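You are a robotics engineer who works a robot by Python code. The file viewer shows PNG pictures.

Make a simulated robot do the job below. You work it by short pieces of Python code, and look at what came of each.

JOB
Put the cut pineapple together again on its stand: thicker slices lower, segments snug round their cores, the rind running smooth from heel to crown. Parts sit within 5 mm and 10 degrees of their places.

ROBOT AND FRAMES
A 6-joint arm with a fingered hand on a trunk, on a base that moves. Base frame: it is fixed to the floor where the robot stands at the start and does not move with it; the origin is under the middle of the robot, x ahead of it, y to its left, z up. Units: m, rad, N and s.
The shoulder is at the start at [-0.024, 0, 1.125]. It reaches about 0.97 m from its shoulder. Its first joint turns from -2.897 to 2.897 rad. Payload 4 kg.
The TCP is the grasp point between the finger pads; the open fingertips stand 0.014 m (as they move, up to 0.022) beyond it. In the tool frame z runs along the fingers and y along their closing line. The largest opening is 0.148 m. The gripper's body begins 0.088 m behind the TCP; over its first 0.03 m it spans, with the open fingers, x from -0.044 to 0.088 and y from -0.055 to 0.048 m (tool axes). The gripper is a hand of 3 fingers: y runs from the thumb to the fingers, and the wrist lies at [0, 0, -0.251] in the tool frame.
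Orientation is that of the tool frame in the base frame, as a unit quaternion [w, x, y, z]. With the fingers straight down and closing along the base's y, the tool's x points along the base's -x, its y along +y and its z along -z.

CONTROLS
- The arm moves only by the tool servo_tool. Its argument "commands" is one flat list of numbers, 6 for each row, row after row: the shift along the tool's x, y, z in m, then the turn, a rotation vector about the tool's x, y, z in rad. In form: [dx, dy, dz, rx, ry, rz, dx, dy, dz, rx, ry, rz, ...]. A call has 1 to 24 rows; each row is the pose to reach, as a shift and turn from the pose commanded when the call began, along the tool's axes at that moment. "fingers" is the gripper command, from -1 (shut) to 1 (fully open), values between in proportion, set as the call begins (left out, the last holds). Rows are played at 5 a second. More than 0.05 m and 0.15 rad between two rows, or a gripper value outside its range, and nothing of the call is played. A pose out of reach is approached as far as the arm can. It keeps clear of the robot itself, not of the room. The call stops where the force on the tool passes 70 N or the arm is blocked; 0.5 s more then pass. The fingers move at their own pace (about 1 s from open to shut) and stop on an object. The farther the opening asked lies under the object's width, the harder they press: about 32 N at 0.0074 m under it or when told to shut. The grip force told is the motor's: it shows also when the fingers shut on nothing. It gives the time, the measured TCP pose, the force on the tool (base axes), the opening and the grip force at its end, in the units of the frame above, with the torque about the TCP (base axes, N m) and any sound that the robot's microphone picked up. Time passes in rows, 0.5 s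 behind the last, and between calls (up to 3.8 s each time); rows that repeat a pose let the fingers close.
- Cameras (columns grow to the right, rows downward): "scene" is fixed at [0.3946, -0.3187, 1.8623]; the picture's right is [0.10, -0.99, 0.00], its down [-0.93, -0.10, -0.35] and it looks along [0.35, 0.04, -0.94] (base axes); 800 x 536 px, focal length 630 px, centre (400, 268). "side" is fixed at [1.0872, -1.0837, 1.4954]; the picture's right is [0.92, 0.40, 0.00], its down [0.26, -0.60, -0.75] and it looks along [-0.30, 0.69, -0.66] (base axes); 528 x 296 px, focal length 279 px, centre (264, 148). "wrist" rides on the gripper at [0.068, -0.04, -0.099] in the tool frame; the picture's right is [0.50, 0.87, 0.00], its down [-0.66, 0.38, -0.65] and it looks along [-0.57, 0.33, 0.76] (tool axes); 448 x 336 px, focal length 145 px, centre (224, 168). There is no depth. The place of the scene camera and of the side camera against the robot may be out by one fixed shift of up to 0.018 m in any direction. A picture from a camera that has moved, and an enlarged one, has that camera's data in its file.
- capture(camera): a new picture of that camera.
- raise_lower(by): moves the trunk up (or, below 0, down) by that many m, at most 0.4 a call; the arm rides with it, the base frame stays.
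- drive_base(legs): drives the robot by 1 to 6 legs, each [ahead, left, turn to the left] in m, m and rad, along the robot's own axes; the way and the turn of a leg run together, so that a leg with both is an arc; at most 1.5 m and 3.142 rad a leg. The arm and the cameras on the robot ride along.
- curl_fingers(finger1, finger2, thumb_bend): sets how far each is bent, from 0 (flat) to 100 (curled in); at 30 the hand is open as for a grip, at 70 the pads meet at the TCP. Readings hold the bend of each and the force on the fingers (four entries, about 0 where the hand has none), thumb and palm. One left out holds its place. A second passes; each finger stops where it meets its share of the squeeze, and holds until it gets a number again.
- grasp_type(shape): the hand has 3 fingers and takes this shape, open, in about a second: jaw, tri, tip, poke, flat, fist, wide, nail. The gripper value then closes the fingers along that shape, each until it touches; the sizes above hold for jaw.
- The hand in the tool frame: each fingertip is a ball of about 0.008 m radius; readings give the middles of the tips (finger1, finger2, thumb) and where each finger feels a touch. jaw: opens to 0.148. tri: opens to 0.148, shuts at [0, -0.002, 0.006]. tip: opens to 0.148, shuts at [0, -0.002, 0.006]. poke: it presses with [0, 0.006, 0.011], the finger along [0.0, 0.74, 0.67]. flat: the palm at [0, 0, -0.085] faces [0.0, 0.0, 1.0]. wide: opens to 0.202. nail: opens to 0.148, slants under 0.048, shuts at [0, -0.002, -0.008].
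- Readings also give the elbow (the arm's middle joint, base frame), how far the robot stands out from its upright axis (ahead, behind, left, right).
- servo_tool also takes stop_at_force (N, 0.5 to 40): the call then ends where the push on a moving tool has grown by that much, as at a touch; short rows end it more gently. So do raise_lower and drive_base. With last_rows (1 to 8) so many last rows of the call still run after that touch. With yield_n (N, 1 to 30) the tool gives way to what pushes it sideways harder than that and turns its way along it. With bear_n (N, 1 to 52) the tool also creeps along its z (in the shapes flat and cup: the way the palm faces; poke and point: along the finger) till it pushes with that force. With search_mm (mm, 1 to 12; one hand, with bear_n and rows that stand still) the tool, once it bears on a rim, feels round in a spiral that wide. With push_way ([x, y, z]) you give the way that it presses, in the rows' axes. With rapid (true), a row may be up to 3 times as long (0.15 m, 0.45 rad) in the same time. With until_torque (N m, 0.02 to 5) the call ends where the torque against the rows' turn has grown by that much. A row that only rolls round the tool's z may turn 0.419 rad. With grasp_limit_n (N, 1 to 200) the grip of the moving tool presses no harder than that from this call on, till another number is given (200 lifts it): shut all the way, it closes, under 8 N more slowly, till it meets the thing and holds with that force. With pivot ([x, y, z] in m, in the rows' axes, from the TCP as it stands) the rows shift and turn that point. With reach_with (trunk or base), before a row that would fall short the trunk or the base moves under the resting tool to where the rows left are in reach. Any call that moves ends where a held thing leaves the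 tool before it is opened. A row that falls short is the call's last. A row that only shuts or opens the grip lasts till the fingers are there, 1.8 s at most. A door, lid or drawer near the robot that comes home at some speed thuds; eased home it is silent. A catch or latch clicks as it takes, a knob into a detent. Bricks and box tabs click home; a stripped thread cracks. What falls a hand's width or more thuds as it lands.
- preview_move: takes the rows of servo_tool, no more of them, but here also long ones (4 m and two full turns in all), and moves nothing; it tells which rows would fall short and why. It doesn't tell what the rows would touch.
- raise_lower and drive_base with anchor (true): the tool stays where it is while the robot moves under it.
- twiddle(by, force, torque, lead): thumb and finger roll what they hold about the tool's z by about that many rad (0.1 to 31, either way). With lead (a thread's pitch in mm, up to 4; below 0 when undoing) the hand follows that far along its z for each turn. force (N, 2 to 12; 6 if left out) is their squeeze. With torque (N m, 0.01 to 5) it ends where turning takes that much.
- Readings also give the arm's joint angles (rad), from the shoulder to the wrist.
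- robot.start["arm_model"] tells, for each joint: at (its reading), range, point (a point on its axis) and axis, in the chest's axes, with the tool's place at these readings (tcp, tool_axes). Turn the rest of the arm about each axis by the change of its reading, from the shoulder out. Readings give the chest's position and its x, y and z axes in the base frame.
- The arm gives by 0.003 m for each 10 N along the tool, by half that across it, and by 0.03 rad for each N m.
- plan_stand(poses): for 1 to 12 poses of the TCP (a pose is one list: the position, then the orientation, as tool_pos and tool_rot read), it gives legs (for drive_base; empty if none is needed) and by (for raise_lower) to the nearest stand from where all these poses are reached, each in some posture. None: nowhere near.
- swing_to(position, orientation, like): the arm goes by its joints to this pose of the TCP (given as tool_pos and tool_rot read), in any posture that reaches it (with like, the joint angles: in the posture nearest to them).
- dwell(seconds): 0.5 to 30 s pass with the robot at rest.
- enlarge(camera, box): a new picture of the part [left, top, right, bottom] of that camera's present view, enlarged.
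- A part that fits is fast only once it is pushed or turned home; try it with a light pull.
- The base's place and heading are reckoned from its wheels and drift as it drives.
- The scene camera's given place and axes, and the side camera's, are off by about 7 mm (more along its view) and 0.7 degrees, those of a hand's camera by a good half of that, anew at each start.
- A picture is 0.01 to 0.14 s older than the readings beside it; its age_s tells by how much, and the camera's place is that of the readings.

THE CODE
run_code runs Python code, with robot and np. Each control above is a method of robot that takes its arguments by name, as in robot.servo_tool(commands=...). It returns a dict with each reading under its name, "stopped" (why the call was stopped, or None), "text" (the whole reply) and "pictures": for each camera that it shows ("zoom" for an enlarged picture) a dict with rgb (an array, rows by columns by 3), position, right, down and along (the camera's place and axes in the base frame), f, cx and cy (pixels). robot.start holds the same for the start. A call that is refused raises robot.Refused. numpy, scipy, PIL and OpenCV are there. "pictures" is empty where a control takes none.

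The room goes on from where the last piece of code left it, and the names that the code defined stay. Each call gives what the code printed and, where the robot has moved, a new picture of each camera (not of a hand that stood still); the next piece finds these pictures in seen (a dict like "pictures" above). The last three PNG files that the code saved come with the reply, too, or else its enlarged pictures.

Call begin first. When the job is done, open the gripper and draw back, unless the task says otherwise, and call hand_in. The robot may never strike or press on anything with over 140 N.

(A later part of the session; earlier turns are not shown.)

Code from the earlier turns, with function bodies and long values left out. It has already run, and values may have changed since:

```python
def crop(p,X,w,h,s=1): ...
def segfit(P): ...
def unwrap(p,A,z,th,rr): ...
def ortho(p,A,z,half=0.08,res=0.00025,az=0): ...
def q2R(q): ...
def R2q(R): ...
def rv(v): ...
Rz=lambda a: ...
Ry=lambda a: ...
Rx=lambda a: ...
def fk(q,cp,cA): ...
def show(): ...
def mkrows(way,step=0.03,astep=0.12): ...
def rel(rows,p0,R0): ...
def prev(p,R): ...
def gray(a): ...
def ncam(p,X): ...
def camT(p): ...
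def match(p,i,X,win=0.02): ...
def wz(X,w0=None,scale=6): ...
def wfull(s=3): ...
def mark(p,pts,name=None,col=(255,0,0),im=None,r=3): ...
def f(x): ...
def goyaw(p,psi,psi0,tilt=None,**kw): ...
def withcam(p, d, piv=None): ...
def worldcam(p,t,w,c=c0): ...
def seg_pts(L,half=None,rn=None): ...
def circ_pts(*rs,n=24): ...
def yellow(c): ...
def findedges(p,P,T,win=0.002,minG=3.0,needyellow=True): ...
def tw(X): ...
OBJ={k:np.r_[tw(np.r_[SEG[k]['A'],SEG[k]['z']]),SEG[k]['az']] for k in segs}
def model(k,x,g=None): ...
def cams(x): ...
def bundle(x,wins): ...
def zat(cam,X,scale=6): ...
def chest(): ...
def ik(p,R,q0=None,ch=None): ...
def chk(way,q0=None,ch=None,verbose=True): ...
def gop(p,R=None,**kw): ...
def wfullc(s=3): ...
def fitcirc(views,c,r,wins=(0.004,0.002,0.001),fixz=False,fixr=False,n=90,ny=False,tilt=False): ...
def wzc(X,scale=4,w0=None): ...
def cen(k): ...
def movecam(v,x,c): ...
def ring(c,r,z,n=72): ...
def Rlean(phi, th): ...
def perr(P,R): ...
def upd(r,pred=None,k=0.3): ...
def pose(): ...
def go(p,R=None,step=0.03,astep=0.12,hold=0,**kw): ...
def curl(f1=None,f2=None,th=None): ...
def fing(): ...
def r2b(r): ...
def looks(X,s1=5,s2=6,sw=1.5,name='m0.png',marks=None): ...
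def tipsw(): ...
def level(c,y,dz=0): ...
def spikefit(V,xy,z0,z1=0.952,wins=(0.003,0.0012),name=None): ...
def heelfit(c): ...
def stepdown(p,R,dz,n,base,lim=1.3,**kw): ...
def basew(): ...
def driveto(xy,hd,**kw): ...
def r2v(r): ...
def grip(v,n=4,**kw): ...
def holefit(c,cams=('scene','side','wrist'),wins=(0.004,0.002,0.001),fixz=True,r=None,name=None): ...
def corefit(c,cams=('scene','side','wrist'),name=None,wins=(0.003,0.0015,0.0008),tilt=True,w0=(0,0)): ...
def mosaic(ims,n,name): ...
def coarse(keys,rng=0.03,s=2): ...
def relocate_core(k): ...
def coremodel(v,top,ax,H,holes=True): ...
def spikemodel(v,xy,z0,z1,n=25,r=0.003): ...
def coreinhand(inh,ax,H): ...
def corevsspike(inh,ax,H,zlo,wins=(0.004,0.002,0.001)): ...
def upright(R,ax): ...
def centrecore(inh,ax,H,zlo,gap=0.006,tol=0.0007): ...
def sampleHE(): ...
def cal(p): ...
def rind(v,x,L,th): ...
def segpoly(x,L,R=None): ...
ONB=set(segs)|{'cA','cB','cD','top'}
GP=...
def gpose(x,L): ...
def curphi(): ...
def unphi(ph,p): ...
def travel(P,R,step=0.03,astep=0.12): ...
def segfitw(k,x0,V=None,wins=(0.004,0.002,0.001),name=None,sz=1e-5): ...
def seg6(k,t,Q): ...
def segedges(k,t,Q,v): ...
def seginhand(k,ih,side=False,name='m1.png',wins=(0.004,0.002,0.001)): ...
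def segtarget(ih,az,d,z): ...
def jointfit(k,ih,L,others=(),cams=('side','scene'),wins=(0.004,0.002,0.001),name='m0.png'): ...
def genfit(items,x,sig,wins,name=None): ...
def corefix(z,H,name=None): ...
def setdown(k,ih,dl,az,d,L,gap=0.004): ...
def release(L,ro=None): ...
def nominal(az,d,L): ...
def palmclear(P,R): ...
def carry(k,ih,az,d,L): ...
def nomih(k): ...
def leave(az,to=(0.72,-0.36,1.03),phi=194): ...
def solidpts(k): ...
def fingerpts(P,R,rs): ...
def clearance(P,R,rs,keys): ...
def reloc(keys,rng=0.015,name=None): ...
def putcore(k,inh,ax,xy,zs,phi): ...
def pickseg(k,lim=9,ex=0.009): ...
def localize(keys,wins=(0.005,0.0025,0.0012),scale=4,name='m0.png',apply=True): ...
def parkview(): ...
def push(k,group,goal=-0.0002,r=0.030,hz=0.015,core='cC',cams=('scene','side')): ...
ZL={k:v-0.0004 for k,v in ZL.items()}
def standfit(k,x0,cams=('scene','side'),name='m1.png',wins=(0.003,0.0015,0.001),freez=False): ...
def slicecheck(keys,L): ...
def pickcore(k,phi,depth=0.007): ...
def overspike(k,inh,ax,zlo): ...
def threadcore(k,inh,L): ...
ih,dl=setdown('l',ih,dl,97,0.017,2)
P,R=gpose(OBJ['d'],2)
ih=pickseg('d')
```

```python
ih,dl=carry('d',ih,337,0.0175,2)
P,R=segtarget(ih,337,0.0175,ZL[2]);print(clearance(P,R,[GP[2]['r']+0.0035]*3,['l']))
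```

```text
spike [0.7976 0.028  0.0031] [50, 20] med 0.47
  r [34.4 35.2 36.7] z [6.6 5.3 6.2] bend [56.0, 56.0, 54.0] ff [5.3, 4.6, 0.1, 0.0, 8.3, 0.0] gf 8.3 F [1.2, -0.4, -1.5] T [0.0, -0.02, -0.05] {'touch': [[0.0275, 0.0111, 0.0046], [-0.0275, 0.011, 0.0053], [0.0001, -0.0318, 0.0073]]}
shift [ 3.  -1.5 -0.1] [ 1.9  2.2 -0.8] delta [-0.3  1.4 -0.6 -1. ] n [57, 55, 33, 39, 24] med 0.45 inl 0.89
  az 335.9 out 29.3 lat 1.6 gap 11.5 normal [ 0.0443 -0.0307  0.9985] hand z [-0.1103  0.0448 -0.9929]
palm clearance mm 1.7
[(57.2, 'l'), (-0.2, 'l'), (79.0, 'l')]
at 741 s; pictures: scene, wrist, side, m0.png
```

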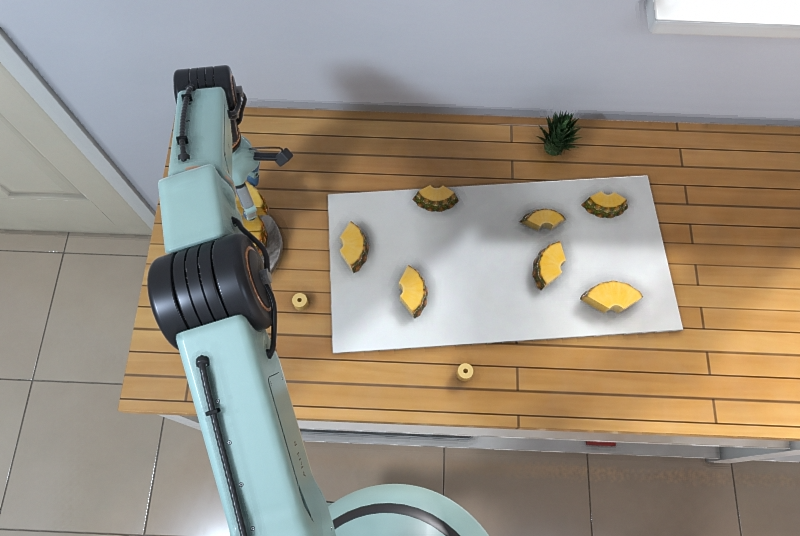

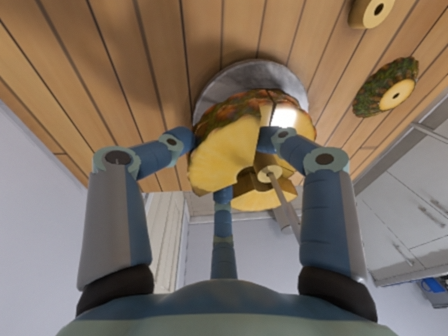

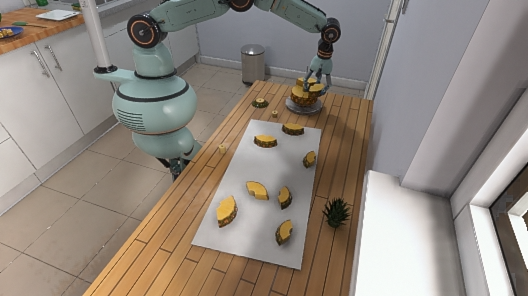

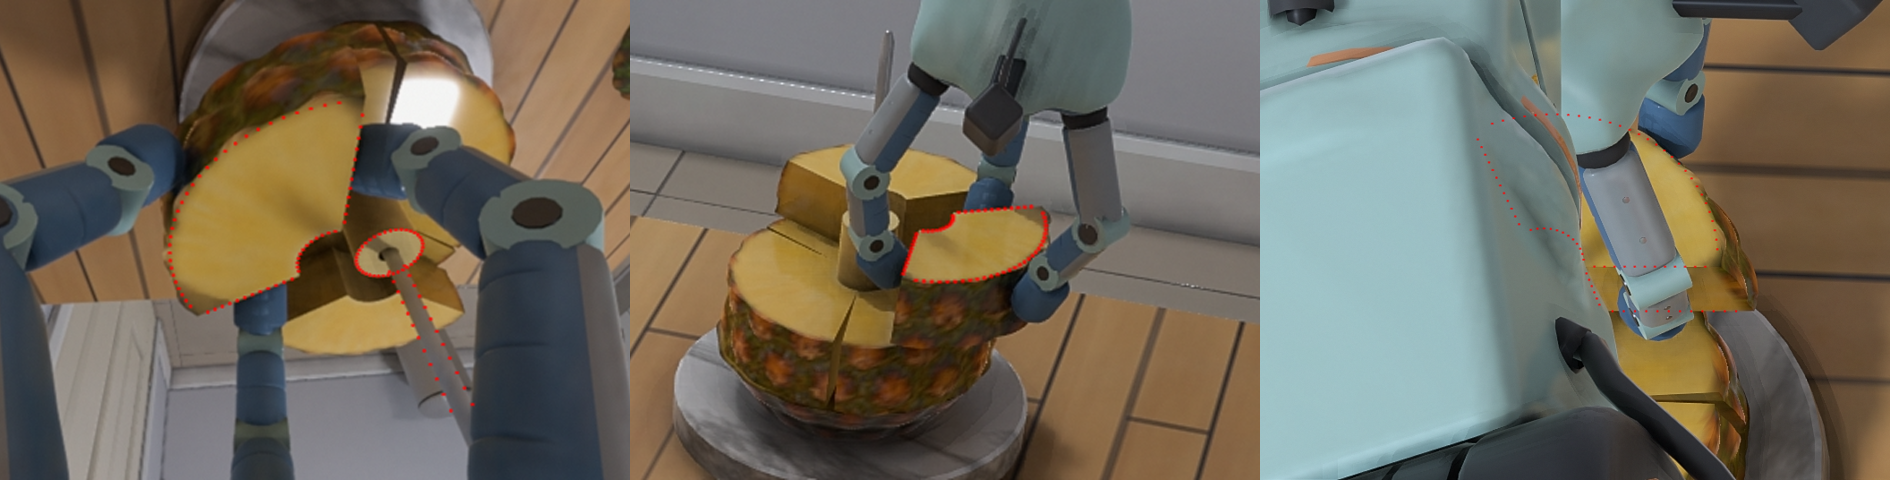

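```python
P,R=segtarget(ih,336.5,0.0195,ZL[2]);print(palmclear(P,R),clearance(P,R,[GP[2]['r']+0.0035]*3,['l']))
ih,dl=setdown('d',ih,dl,336.5,0.0195,2)
```

```text
0.0037450923898263875 [(58.0, 'l'), (1.9, 'l'), (81.2, 'l')]
shift [0.1 0.2 0.1] [-0.6 -0.3  0.1] delta [-0.5  1.4 -1.1  0.1] n [54, 51, 43, 37, 23] med 0.47 inl 0.84
  az 336.6 out 19.2 lat -0.1 gap 3.8 normal [-0.0032  0.0076  1.    ] hand z [-0.0686  0.017  -0.9975]
F0 [-0.02 -0.24 -1.22] ff [4.9, 5.6, 0.1, 0.1, 8.6, 0.1]
1 [ 0.3  0.4 -0. ]; 2 [0.  0.1 0.2]; 3 [-0.1  0.1  1.4];
at 748 s; pictures: scene, wrist, side, m0.png
```

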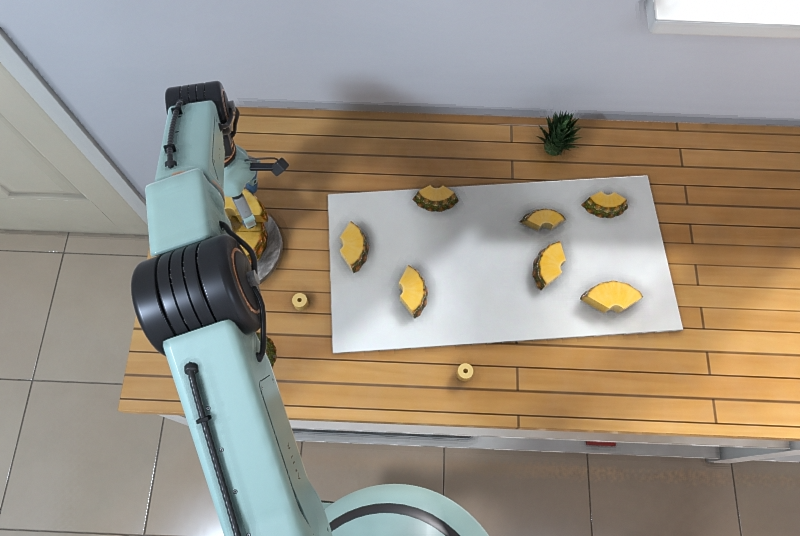

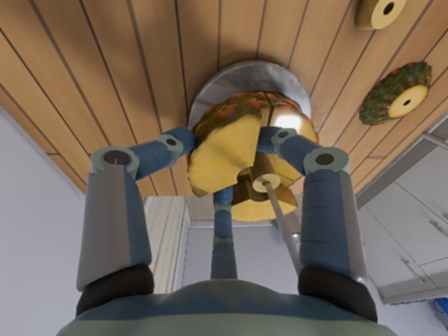

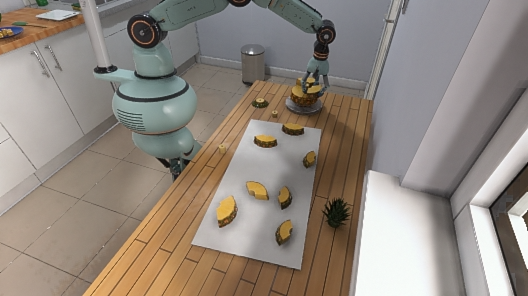

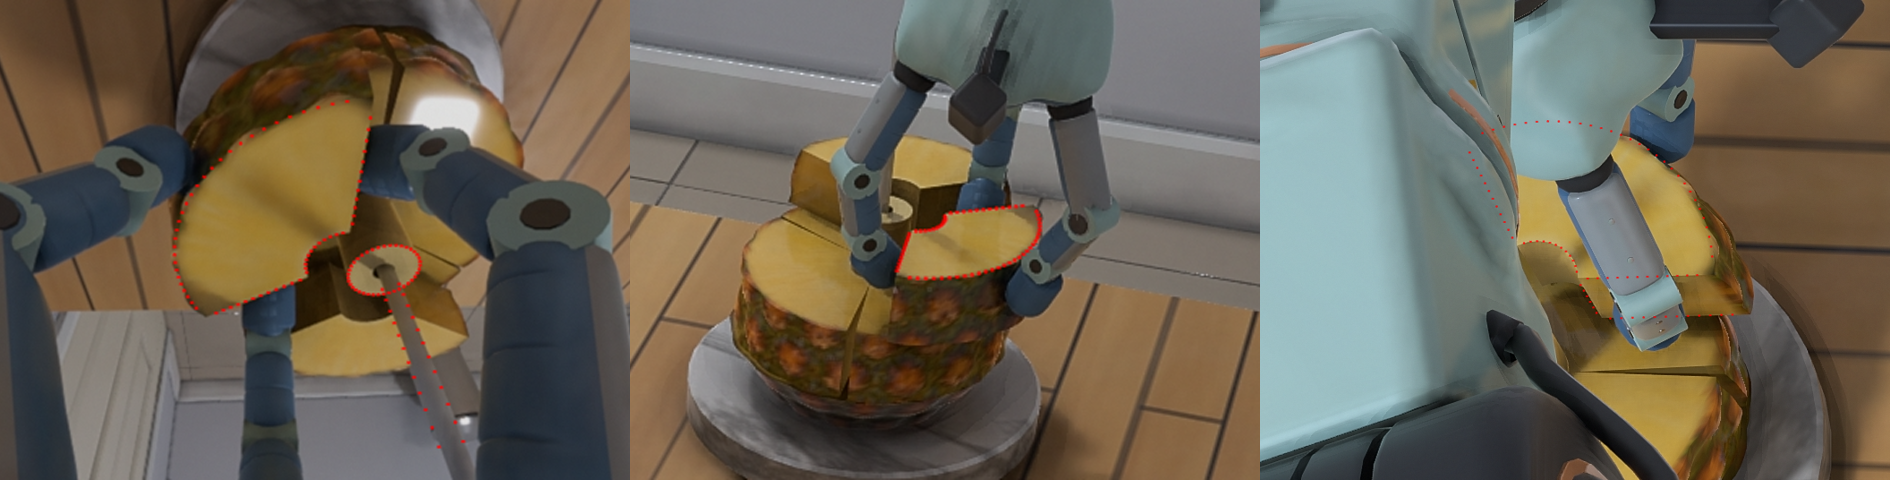

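```python
release(2);leave(337)
x=standfit('d',nominal(336.5,0.0195,2));standfit('l',OBJ['l'],name=None)
P,R=gpose(OBJ['i'],2);print(P,clearance(P,R,[GP[2]['r']+0.009]*3,[k for k in ONB if k!='i']),chk([(P+[0,0,0.1],R),(P,R)]))
```

```text
r [40.9 40.  40.7] z [5.8 5.8 6. ] bend [53.0, 53.0, 52.0] ff [0.0, 0.0, 0.1, 0.0, 0.0, 0.0] gf 0.0 F [-0.2, -0.3, 0.1] T [0.02, -0.03, 0.0] {}
  r [40.9 40.  40.7] z [5.8 5.8 6. ] bend [53.0, 53.0, 52.0] ff [0.0, 0.0, 0.0, 0.1, 0.0, 0.0] gf 0.0 F [-0.1, -0.4, 0.1] T [0.0, 0.0, -0.01] {}
d az 337.0 out 18.3 lat -0.6 dz -0.0 n [36, 36] med 0.11 inl 1.00
l az 97.8 out 16.2 lat -1.3 dz -0.0 n [36, 36] med 0.20 inl 0.99
chk False err 0.0001 marg -0.87 q [ 2.2558  1.3718  0.      0.8478  0.0343  1.0943 -3.8595]
[ 0.7682 -0.6589  0.793 ] [(136.1, 'h'), (70.5, 'h'), (69.8, 'h')] False
at 760 s; pictures: scene, wrist, side, m1.png
```

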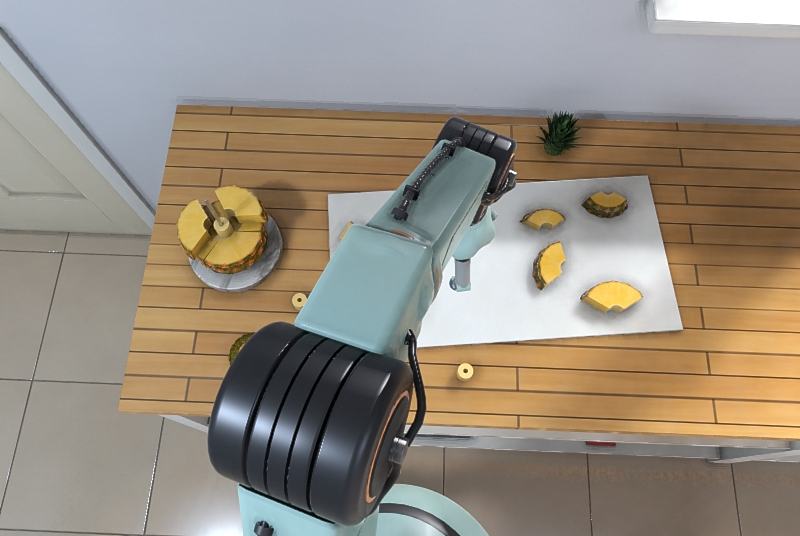

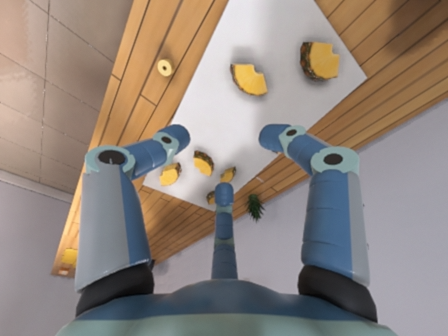

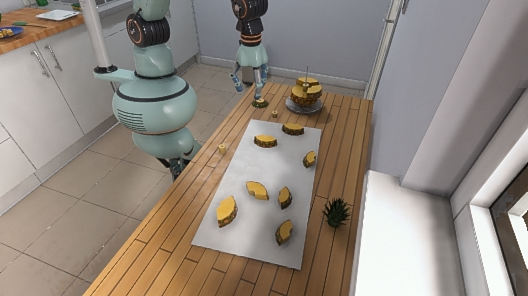

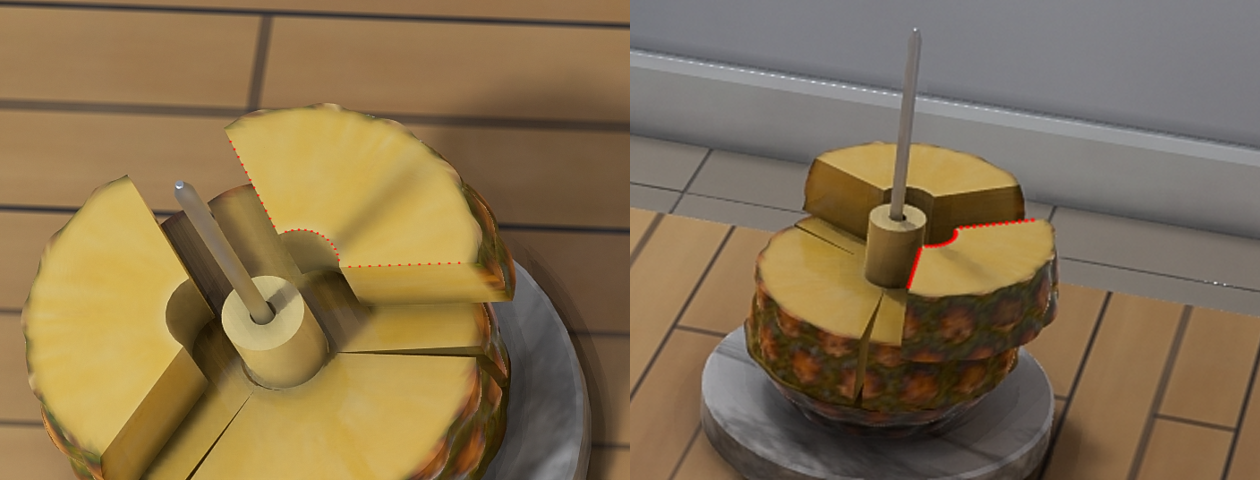

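```python
ih=pickseg('i')
```

```text
r [46.  46.2 46.2] z [5.1 6.1 6.1] bend [50.0, 50.0, 49.0] ff [0.0, 0.1, 0.0, 0.0, 0.0, 0.0] gf 0.0 F [0.1, 0.2, 0.4] T [0.02, -0.01, 0.04] {}
i [ 0.736  -0.6651  0.798   5.3946] moved [-1.7 -3.4 -0.   0.2] n [32] med 0.20 inl 1.00
i [ 0.7362 -0.6654  0.798   5.2151] moved [ 0.3 -0.2 -0.  -0.2] n [30] med 0.11 inl 1.00
  r [40.1 41.1 41.1] z [5.7 6.4 6.1] bend [52.0, 52.0, 52.0] ff [0.1, 0.0, 0.0, 0.0, 0.0, 0.0] gf 0.0 F [0.0, 0.2, -0.9] T [-0.04, -0.02, 0.02] {}
  r [35.  34.8 35.8] z [4.7 5.3 4.9] bend [56.0, 56.0, 54.0] ff [6.3, 6.5, 0.0, 0.1, 7.7, 0.0] gf 9.2 F [0.5, 0.2, 0.6] T [-0.01, 0.01, 0.01] {'touch': [[0.0262, 0.012, 0.005], [-0.027, 0.0119, 0.0055], [0.0007, -0.0312, 0.0069]]}
  r [35.  33.5 36.9] z [4.7 6.4 6. ] bend [56.0, 56.0, 54.0] ff [6.4, 6.8, 0.0, 0.0, 8.8, 0.0] gf 9.1 F [0.5, 0.1, -1.3] T [-0.01, 0.03, -0.03] {'touch': [[0.027, 0.0122, 0.0045], [-0.0275, 0.0123, 0.0051], [-0.0002, -0.0308, 0.0076]]}
[0.08, 0.07, -1.58]
inhand shift mm [ 1.6  1.7 -1.9] rot deg [ 1.3 -0.2 -1.6] normal [-0.0038 -0.0227  0.9997] n [51] med 0.23 inl 0.78
at 778 s; pictures: scene, wrist, side, m2.png, m1.png
```

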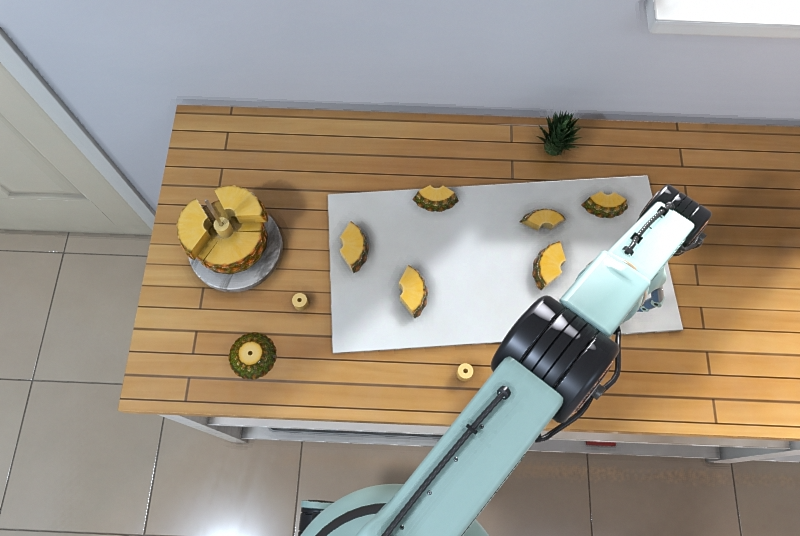

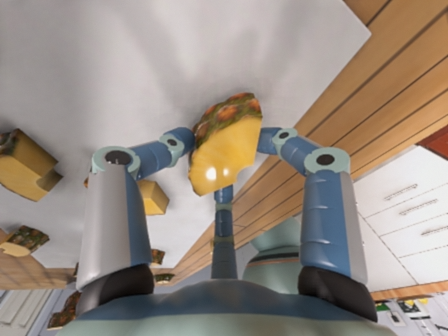

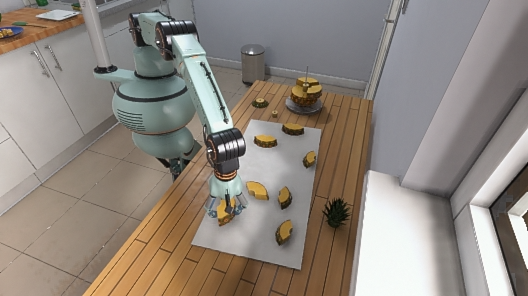

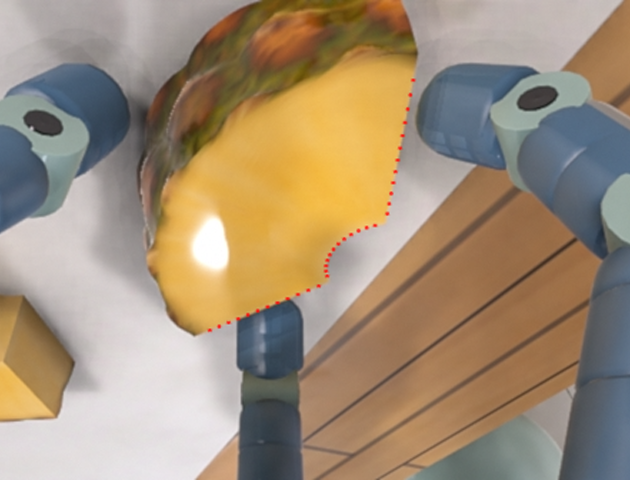

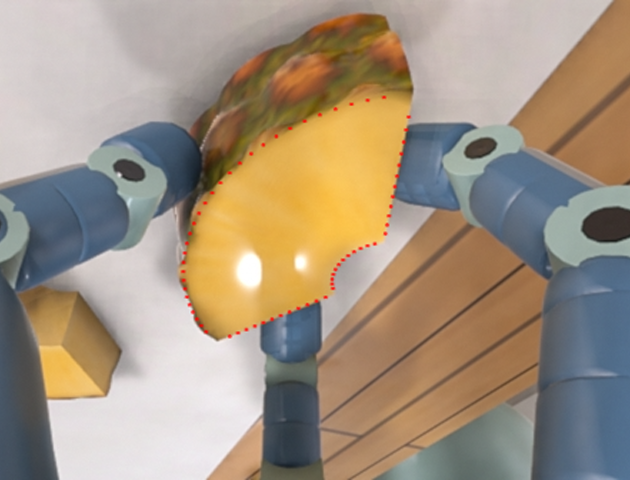

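```python
ih,dl=carry('i',ih,217,0.019,2)
P,R=segtarget(ih,217,0.019,ZL[2]);print(clearance(P,R,[GP[2]['r']+0.0035]*3,['l','d']))
```

```text
spike [0.7966 0.0272 0.003 ] [50, 50] med 0.23
  r [33.6 34.7 37.1] z [5.9 5.4 6.3] bend [56.0, 56.0, 54.0] ff [6.3, 5.0, 0.0, 0.0, 9.3, 0.0] gf 8.9 F [0.3, -0.3, -0.5] T [0.03, 0.02, -0.01] {'touch': [[0.0277, 0.0108, 0.0049], [-0.0271, 0.0109, 0.0053], [0.0003, -0.0322, 0.0063]]}
shift [-2.6 -2.3 -1. ] [ 1.6 -2.3  0.6] delta [ 2.5  1.3 -0.1 -0.2] n [52, 62, 29, 38, 24] med 0.37 inl 0.89
  az 217.5 out 27.6 lat -0.1 gap 11.4 normal [-0.0469 -0.0295  0.9985] hand z [ 0.1001  0.066  -0.9928]
palm clearance mm 3.1
[(2.1, 'l'), (3.7, 'd'), (81.0, 'l')]
at 797 s; pictures: scene, wrist, side, m0.png
```

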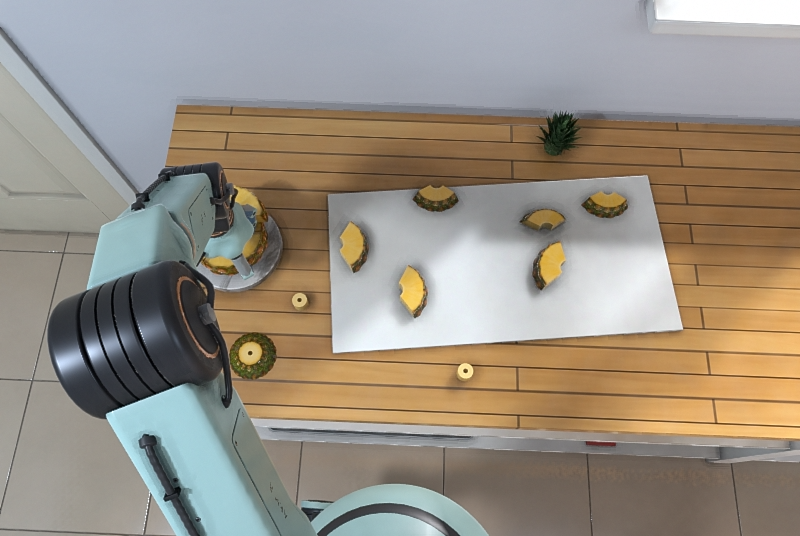

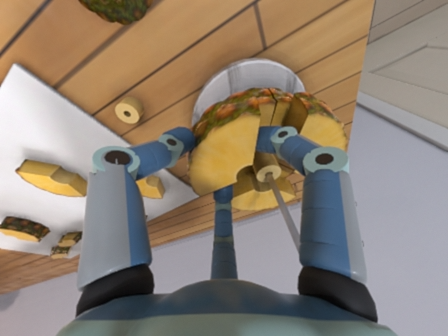

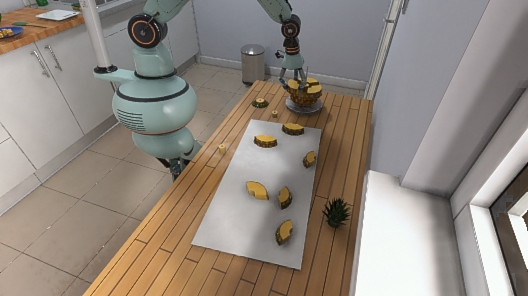

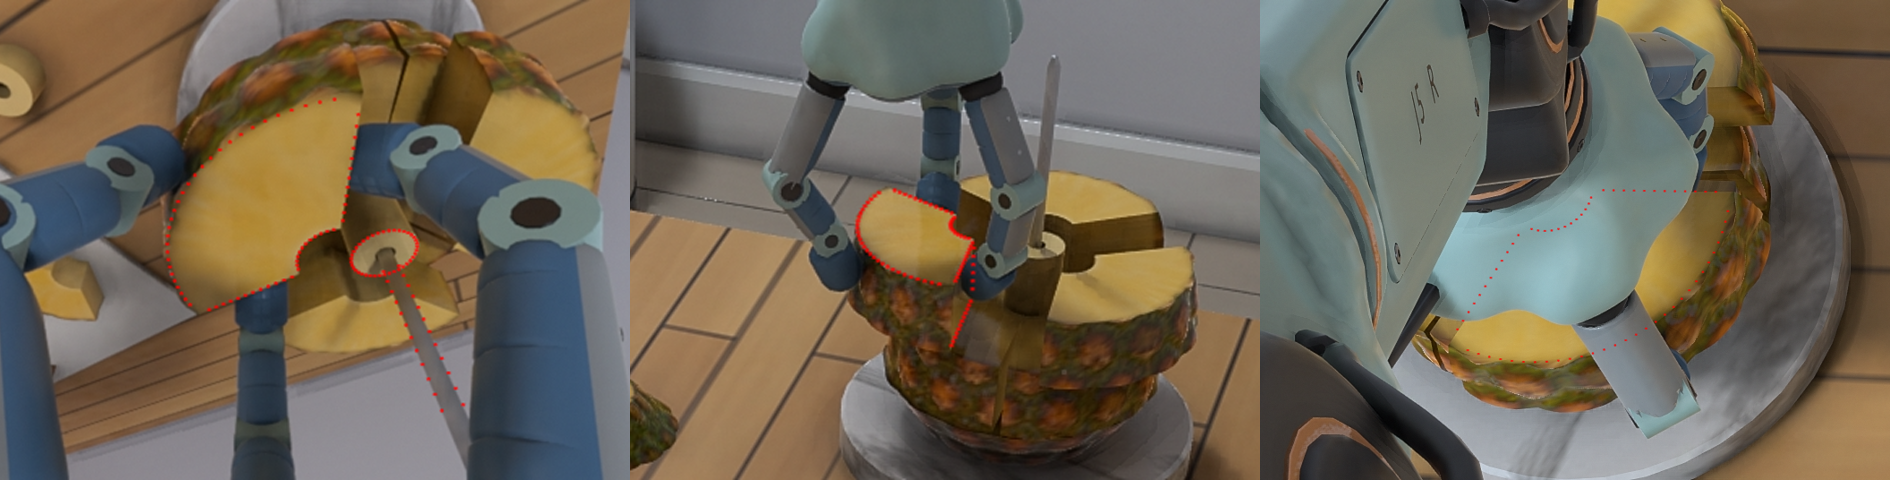

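```python
ih,dl=setdown('i',ih,dl,217,0.019,2)
```

```text
shift [ 0.5 -0.1 -0.6] [-0.1 -0.6 -0.2] delta [0.5 0.8 0.4 0. ] n [48, 55, 30, 40, 24] med 0.46 inl 0.87
  az 216.7 out 17.6 lat 0.3 gap 3.5 normal [-0.0099 -0.0051  0.9999] hand z [ 0.053   0.0426 -0.9977]
shift [-0.3 -0.   0.4] [0.2 0.1 0.2] delta [ 0.3  0.9 -0.4 -0. ] n [48, 55, 31, 37, 24] med 0.45 inl 0.90
  az 217.4 out 19.7 lat -0.5 gap 3.7 normal [ 0.0007 -0.0055  1.    ] hand z [ 0.0448  0.0401 -0.9982]
F0 [ 0.18  0.11 -1.34] ff [6.4, 5.0, 0.1, 0.0, 9.2, 0.1]
1 [-0.2  0.   0.3]; 2 [0.1 0.1 0.2]; 3 [-0.3 -0.4  0.4]; 4 [ 0.3 -0.1  2.4];
at 806 s; pictures: scene, wrist, side, m0.png
```

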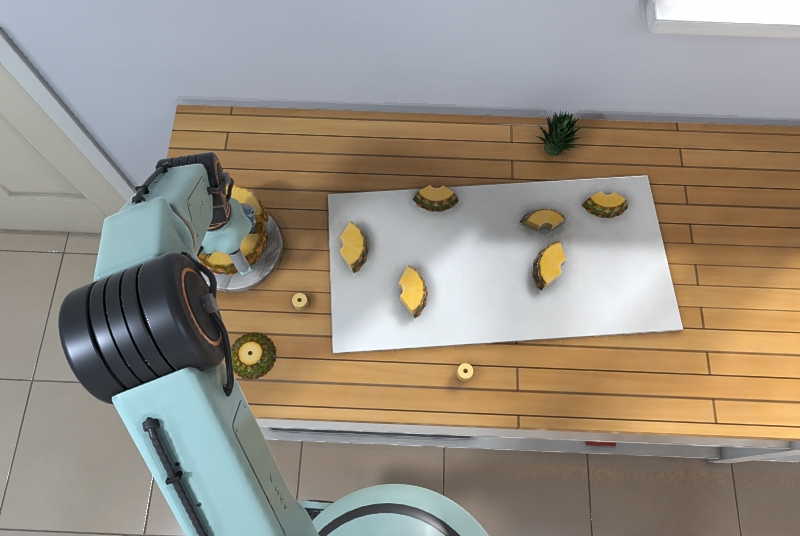

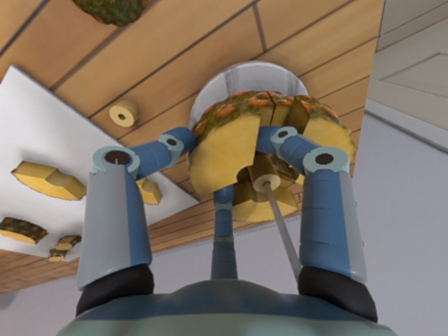

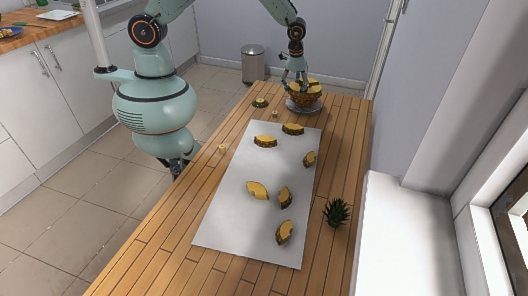

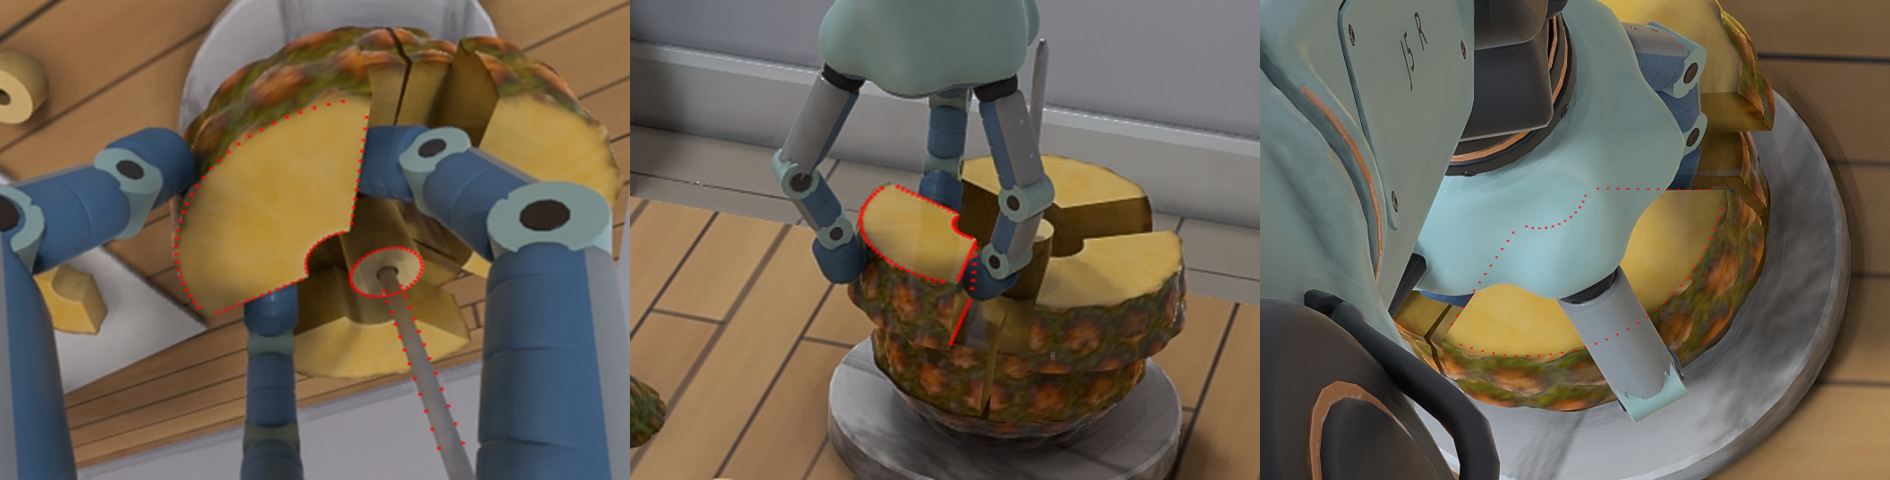

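```python
release(2);leave(217,to=(0.70,-0.42,1.03),phi=217)
x=standfit('i',nominal(217,0.019,2));CORE=corefix(ZL[2],0.030);slicecheck('lid',2)
```

```text
r [39.9 40.3 40.1] z [4.9 5.6 6.2] bend [53.0, 53.0, 52.0] ff [0.0, 0.0, 0.0, 0.0, 0.2, 0.0] gf 0.1 F [-0.1, -0.6, -0.2] T [-0.01, -0.04, -0.03] {}
  r [40.6 40.3 40.1] z [4.8 5.6 6.2] bend [53.0, 53.0, 52.0] ff [0.0, 0.1, 0.1, 0.0, 0.0, 0.0] gf 0.0 F [1.0, 0.4, 0.4] T [0.02, 0.03, 0.01] {}
i az 217.3 out 18.3 lat -0.5 dz -0.0 n [36, 36] med 0.40 inl 1.00
core off [ 0.7 -0.4] n [76, 71] med 0.33 inl 0.86
l az 97.6 out 16.6 lat -1.6 dz -0.0 n [36, 36] med 0.16 inl 1.00
i az 217.3 out 18.3 lat -0.5 dz -0.0 n [36, 36] med 0.33 inl 1.00
d az 337.1 out 18.5 lat -0.1 dz -0.0 n [36, 36] med 0.11 inl 0.97
at 816 s; pictures: scene, wrist, side, m1.png, m0.png
```

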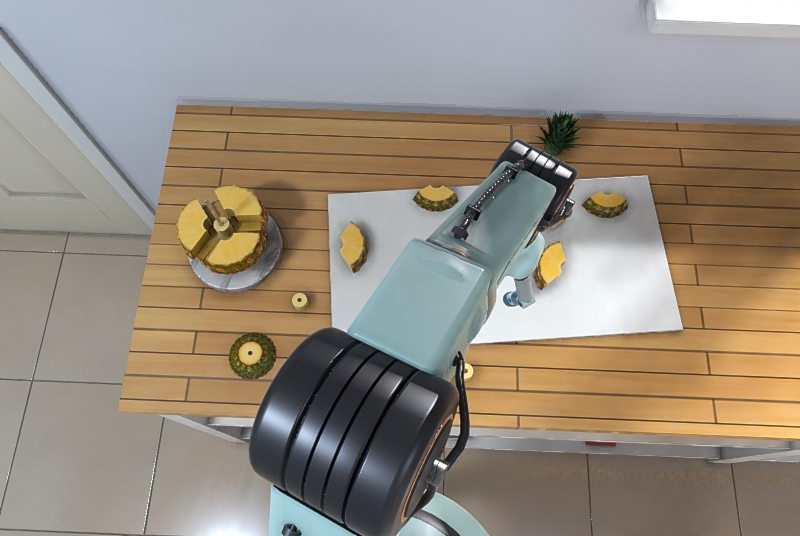

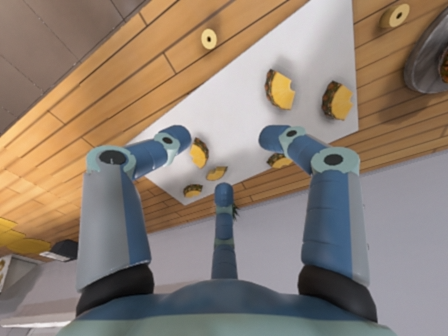

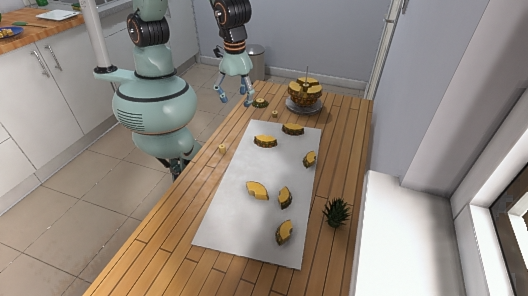

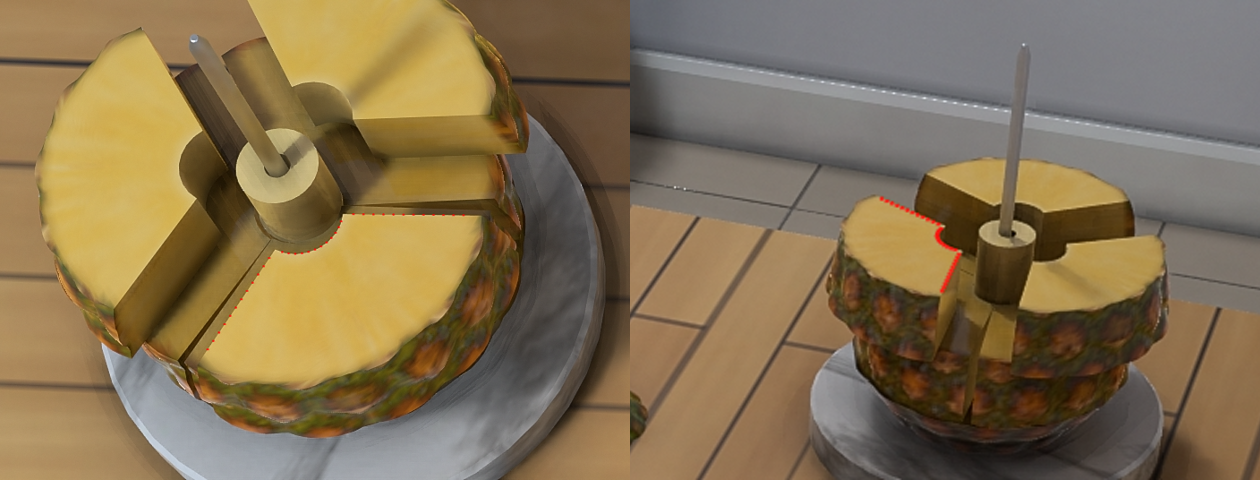

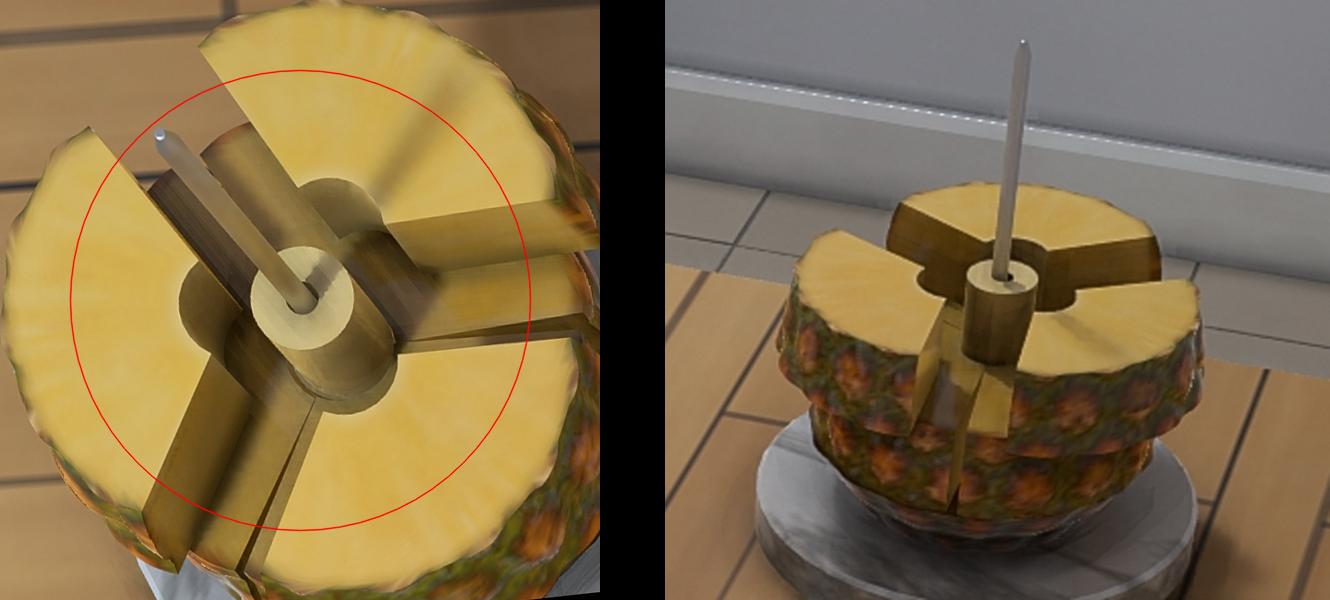

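```python
push('i','lid',core='cB')
```

```text
r [28.8 27.8 29.9] z [4.6 5.3 6.1] bend [59.0, 59.0, 58.0] ff [0.1, 0.0, 0.1, 0.0, 0.0, 0.0] gf 0.0 F [0.7, 0.2, 0.0] T [-0.01, 0.02, 0.01] {}
loc [0.0003 0.0005 0.     0.0001] {'l': 8, 'i': 22, 'd': 30, 'cB': 24} med 0.08 inl 0.93
i az 216.8 out 17.3 lat -0.2 dz -0.0 n [32] med 0.06 inl 0.94
  F [0.1, -0.4, 0.02] [0.1, 0.2, 0.0, 0.0, 0.1, 0.0]
i az 216.8 out 8.1 lat -0.4 dz 0.0 n [26] med 0.07 inl 1.00
  F [-0.34, -0.16, -0.18] [0.2, 0.0, 0.1, 0.0, 0.0, 0.0]
i az 216.4 out 1.0 lat 0.7 dz -0.0 n [14] med 0.09 inl 1.00
  F [-0.38, -0.07, 0.05] [0.1, 0.0, 0.0, 0.0, 0.0, 0.0]
i az 216.3 out -0.4 lat 0.5 dz -0.0 n [14] med 0.06 inl 1.00
at 833 s; pictures: scene, wrist, side, m2.png, m1.png
```

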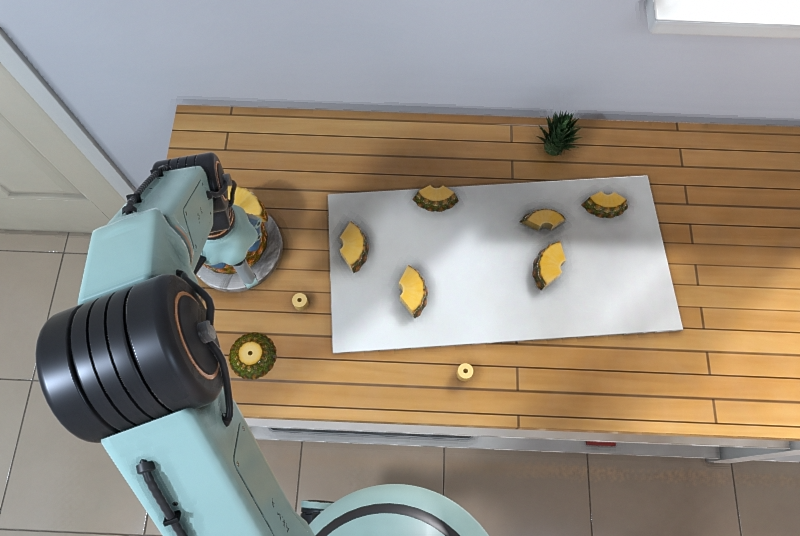

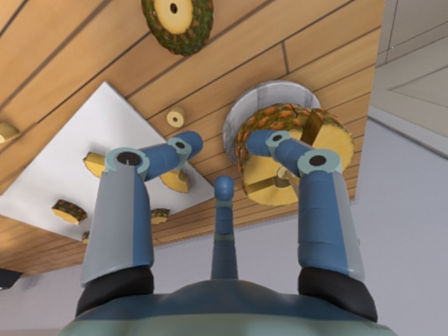

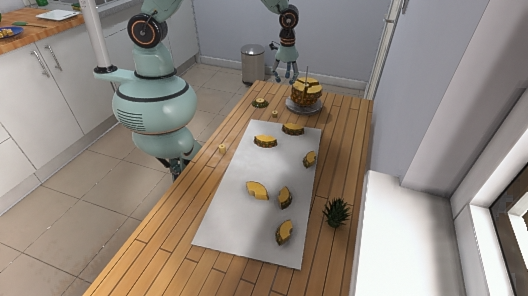

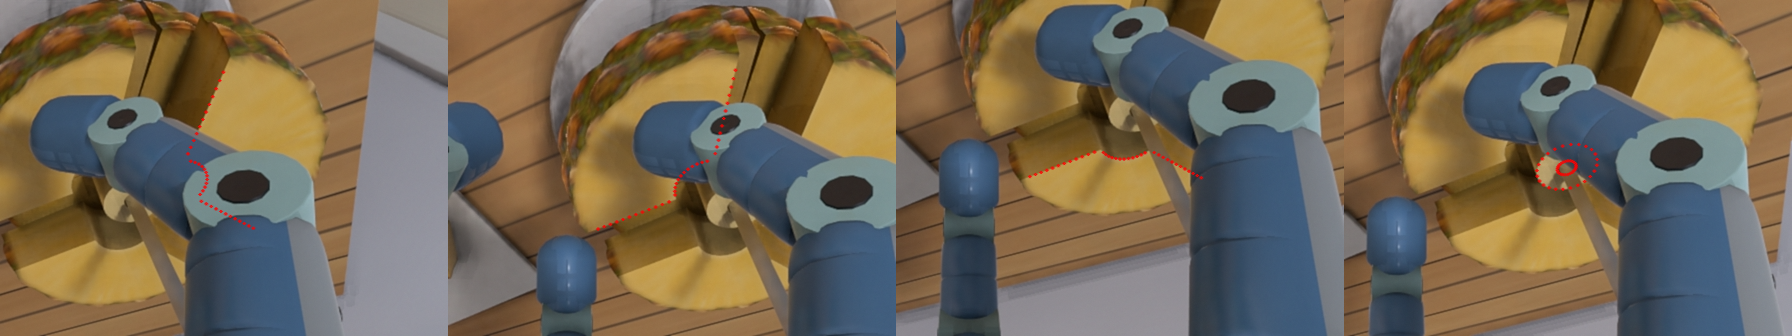

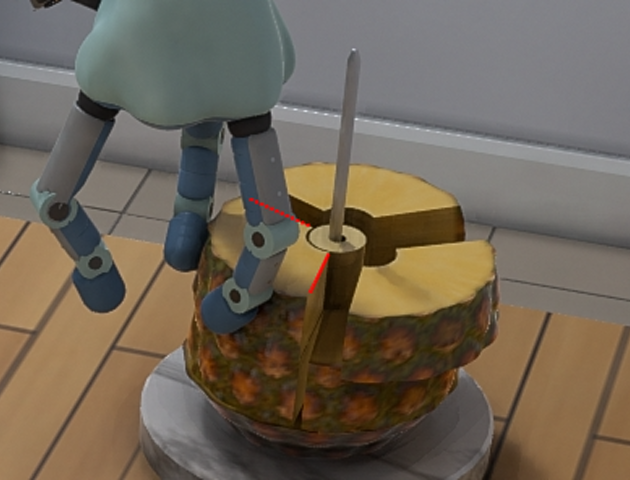

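```python
push('d','lid',core='cB')
```

```text
r [29.  30.  30.3] z [6.6 5.8 5.8] bend [58.0, 58.0, 58.0] ff [0.0, 0.0, 0.0, 0.0, 0.0, 0.0] gf 0.0 F [0.4, -1.3, -0.3] T [-0.01, -0.03, 0.03] {}
loc [ 0.0026 -0.0006 -0.      0.0024] {'l': 30, 'i': 5, 'd': 21, 'cB': 18} med 0.15 inl 1.00
d az 336.9 out 18.7 lat 0.7 dz -0.0 n [21] med 0.07 inl 1.00
  F [-0.09, -0.1, 0.26] [0.0, 0.1, 0.0, 0.1, 0.0, 0.0]
d az 336.2 out 6.9 lat 1.2 dz 0.0 n [22] med 0.03 inl 1.00
  F [0.3, 0.07, 0.43] [0.0, 0.2, 0.1, 0.0, 0.0, 0.0]
d az 336.3 out 2.5 lat 0.2 dz -0.0 n [21] med 0.07 inl 1.00
  F [0.7, -0.46, 0.45] [0.4, 0.4, 0.0, 0.1, 0.0, 0.1]
d az 335.8 out -1.4 lat 1.3 dz 0.0 n [21] med 0.07 inl 1.00
at 852 s; pictures: scene, wrist, side, m2.png, m1.png
```

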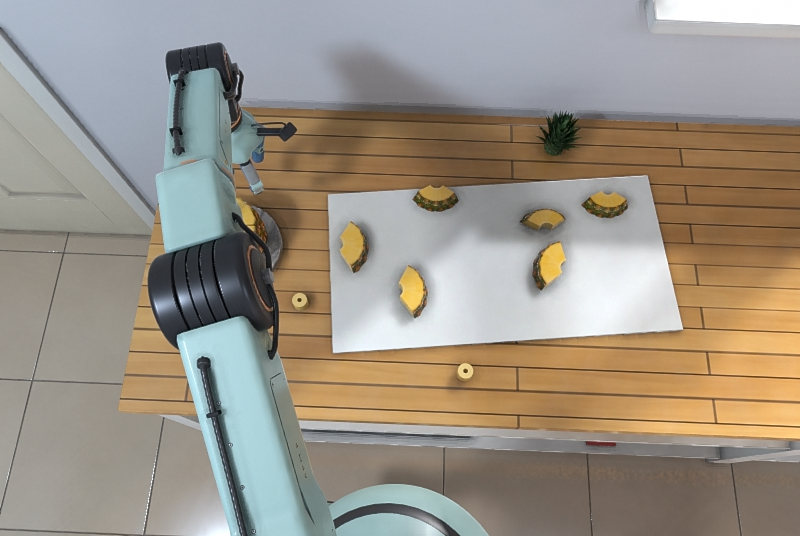

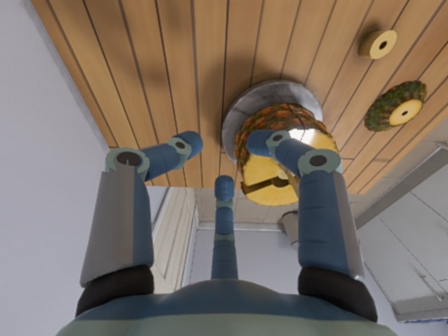

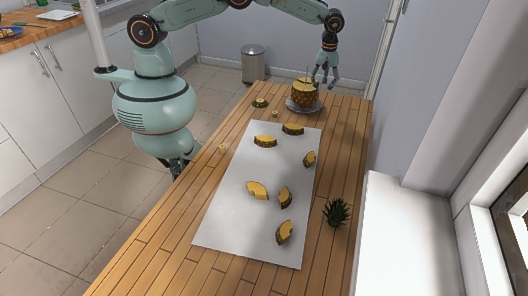

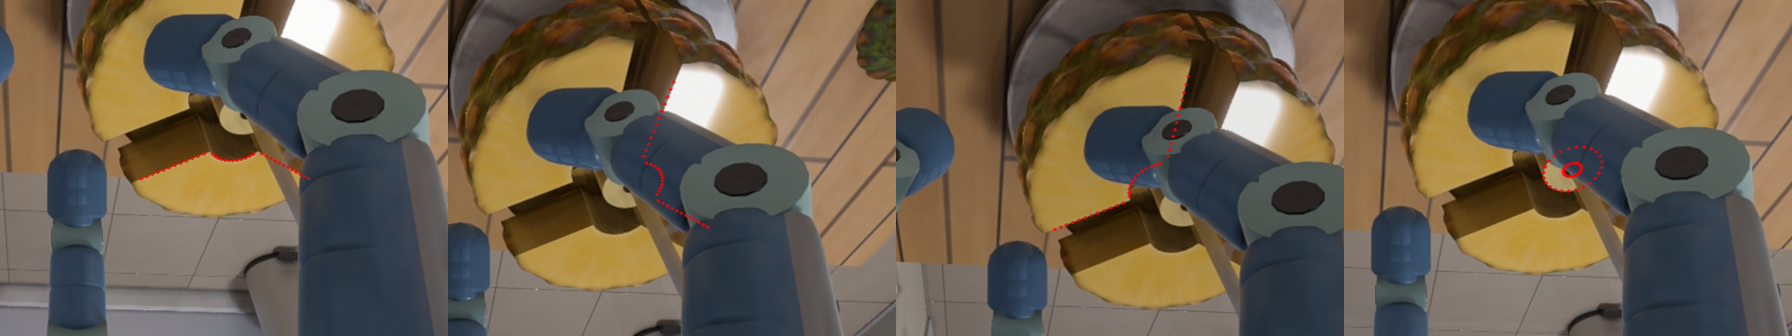

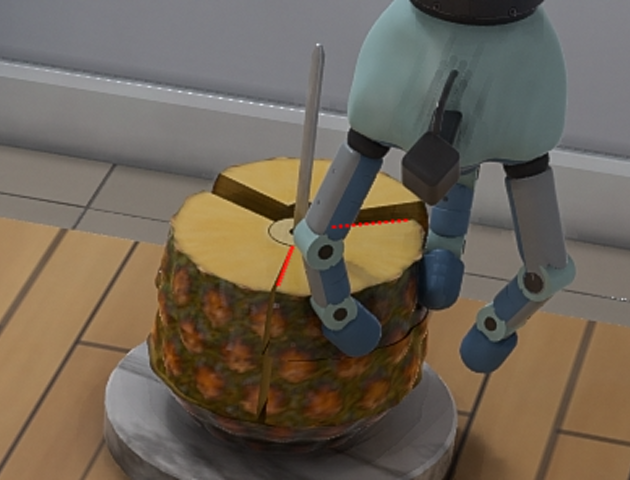

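```python
push('l','lid',core='cB')
parkview();slicecheck('lid',2)
```

```text
r [30.2 29.2 30.3] z [5.7 6.2 5.8] bend [58.0, 59.0, 58.0] ff [0.0, 0.0, 0.0, 0.0, 0.1, 0.1] gf 0.1 F [0.1, -0.2, 0.0] T [0.03, -0.03, 0.0] {}
loc [-0.0022  0.0006 -0.      0.0166] {'l': 20, 'i': 21, 'd': 5, 'cB': 19} med 0.56 inl 0.91
l az 97.5 out 16.5 lat -1.5 dz -0.0 n [36, 36] med 0.23 inl 0.96
  F [0.21, 0.09, 0.11] [0.1, 0.1, 0.0, 0.0, 0.0, 0.0]
l az 96.3 out 9.0 lat -0.6 dz 0.0 n [35, 36] med 0.23 inl 0.90
  F [0.23, -0.01, -0.14] [0.1, 0.0, 0.1, 0.0, 0.1, 0.0]
l az 96.5 out 2.6 lat 0.4 dz -0.0 n [21, 24] med 0.30 inl 0.91
  F [0.13, 0.6, 0.24] [0.6, 0.3, 0.0, 0.0, 0.1, 0.0]
l az 95.5 out -1.2 lat -0.6 dz -0.0 n [20, 24] med 0.42 inl 0.80
l az 95.5 out -1.3 lat -0.2 dz 0.0 n [22, 23] med 0.52 inl 0.84
i az 219.5 out 0.3 lat -3.0 dz -0.0 n [24, 24] med 0.61 inl 0.92
d az 336.7 out -1.7 lat -1.1 dz 0.0 n [17, 23] med 0.77 inl 0.93
at 880 s; pictures: scene, wrist, side, m2.png, m1.png, m0.png
```

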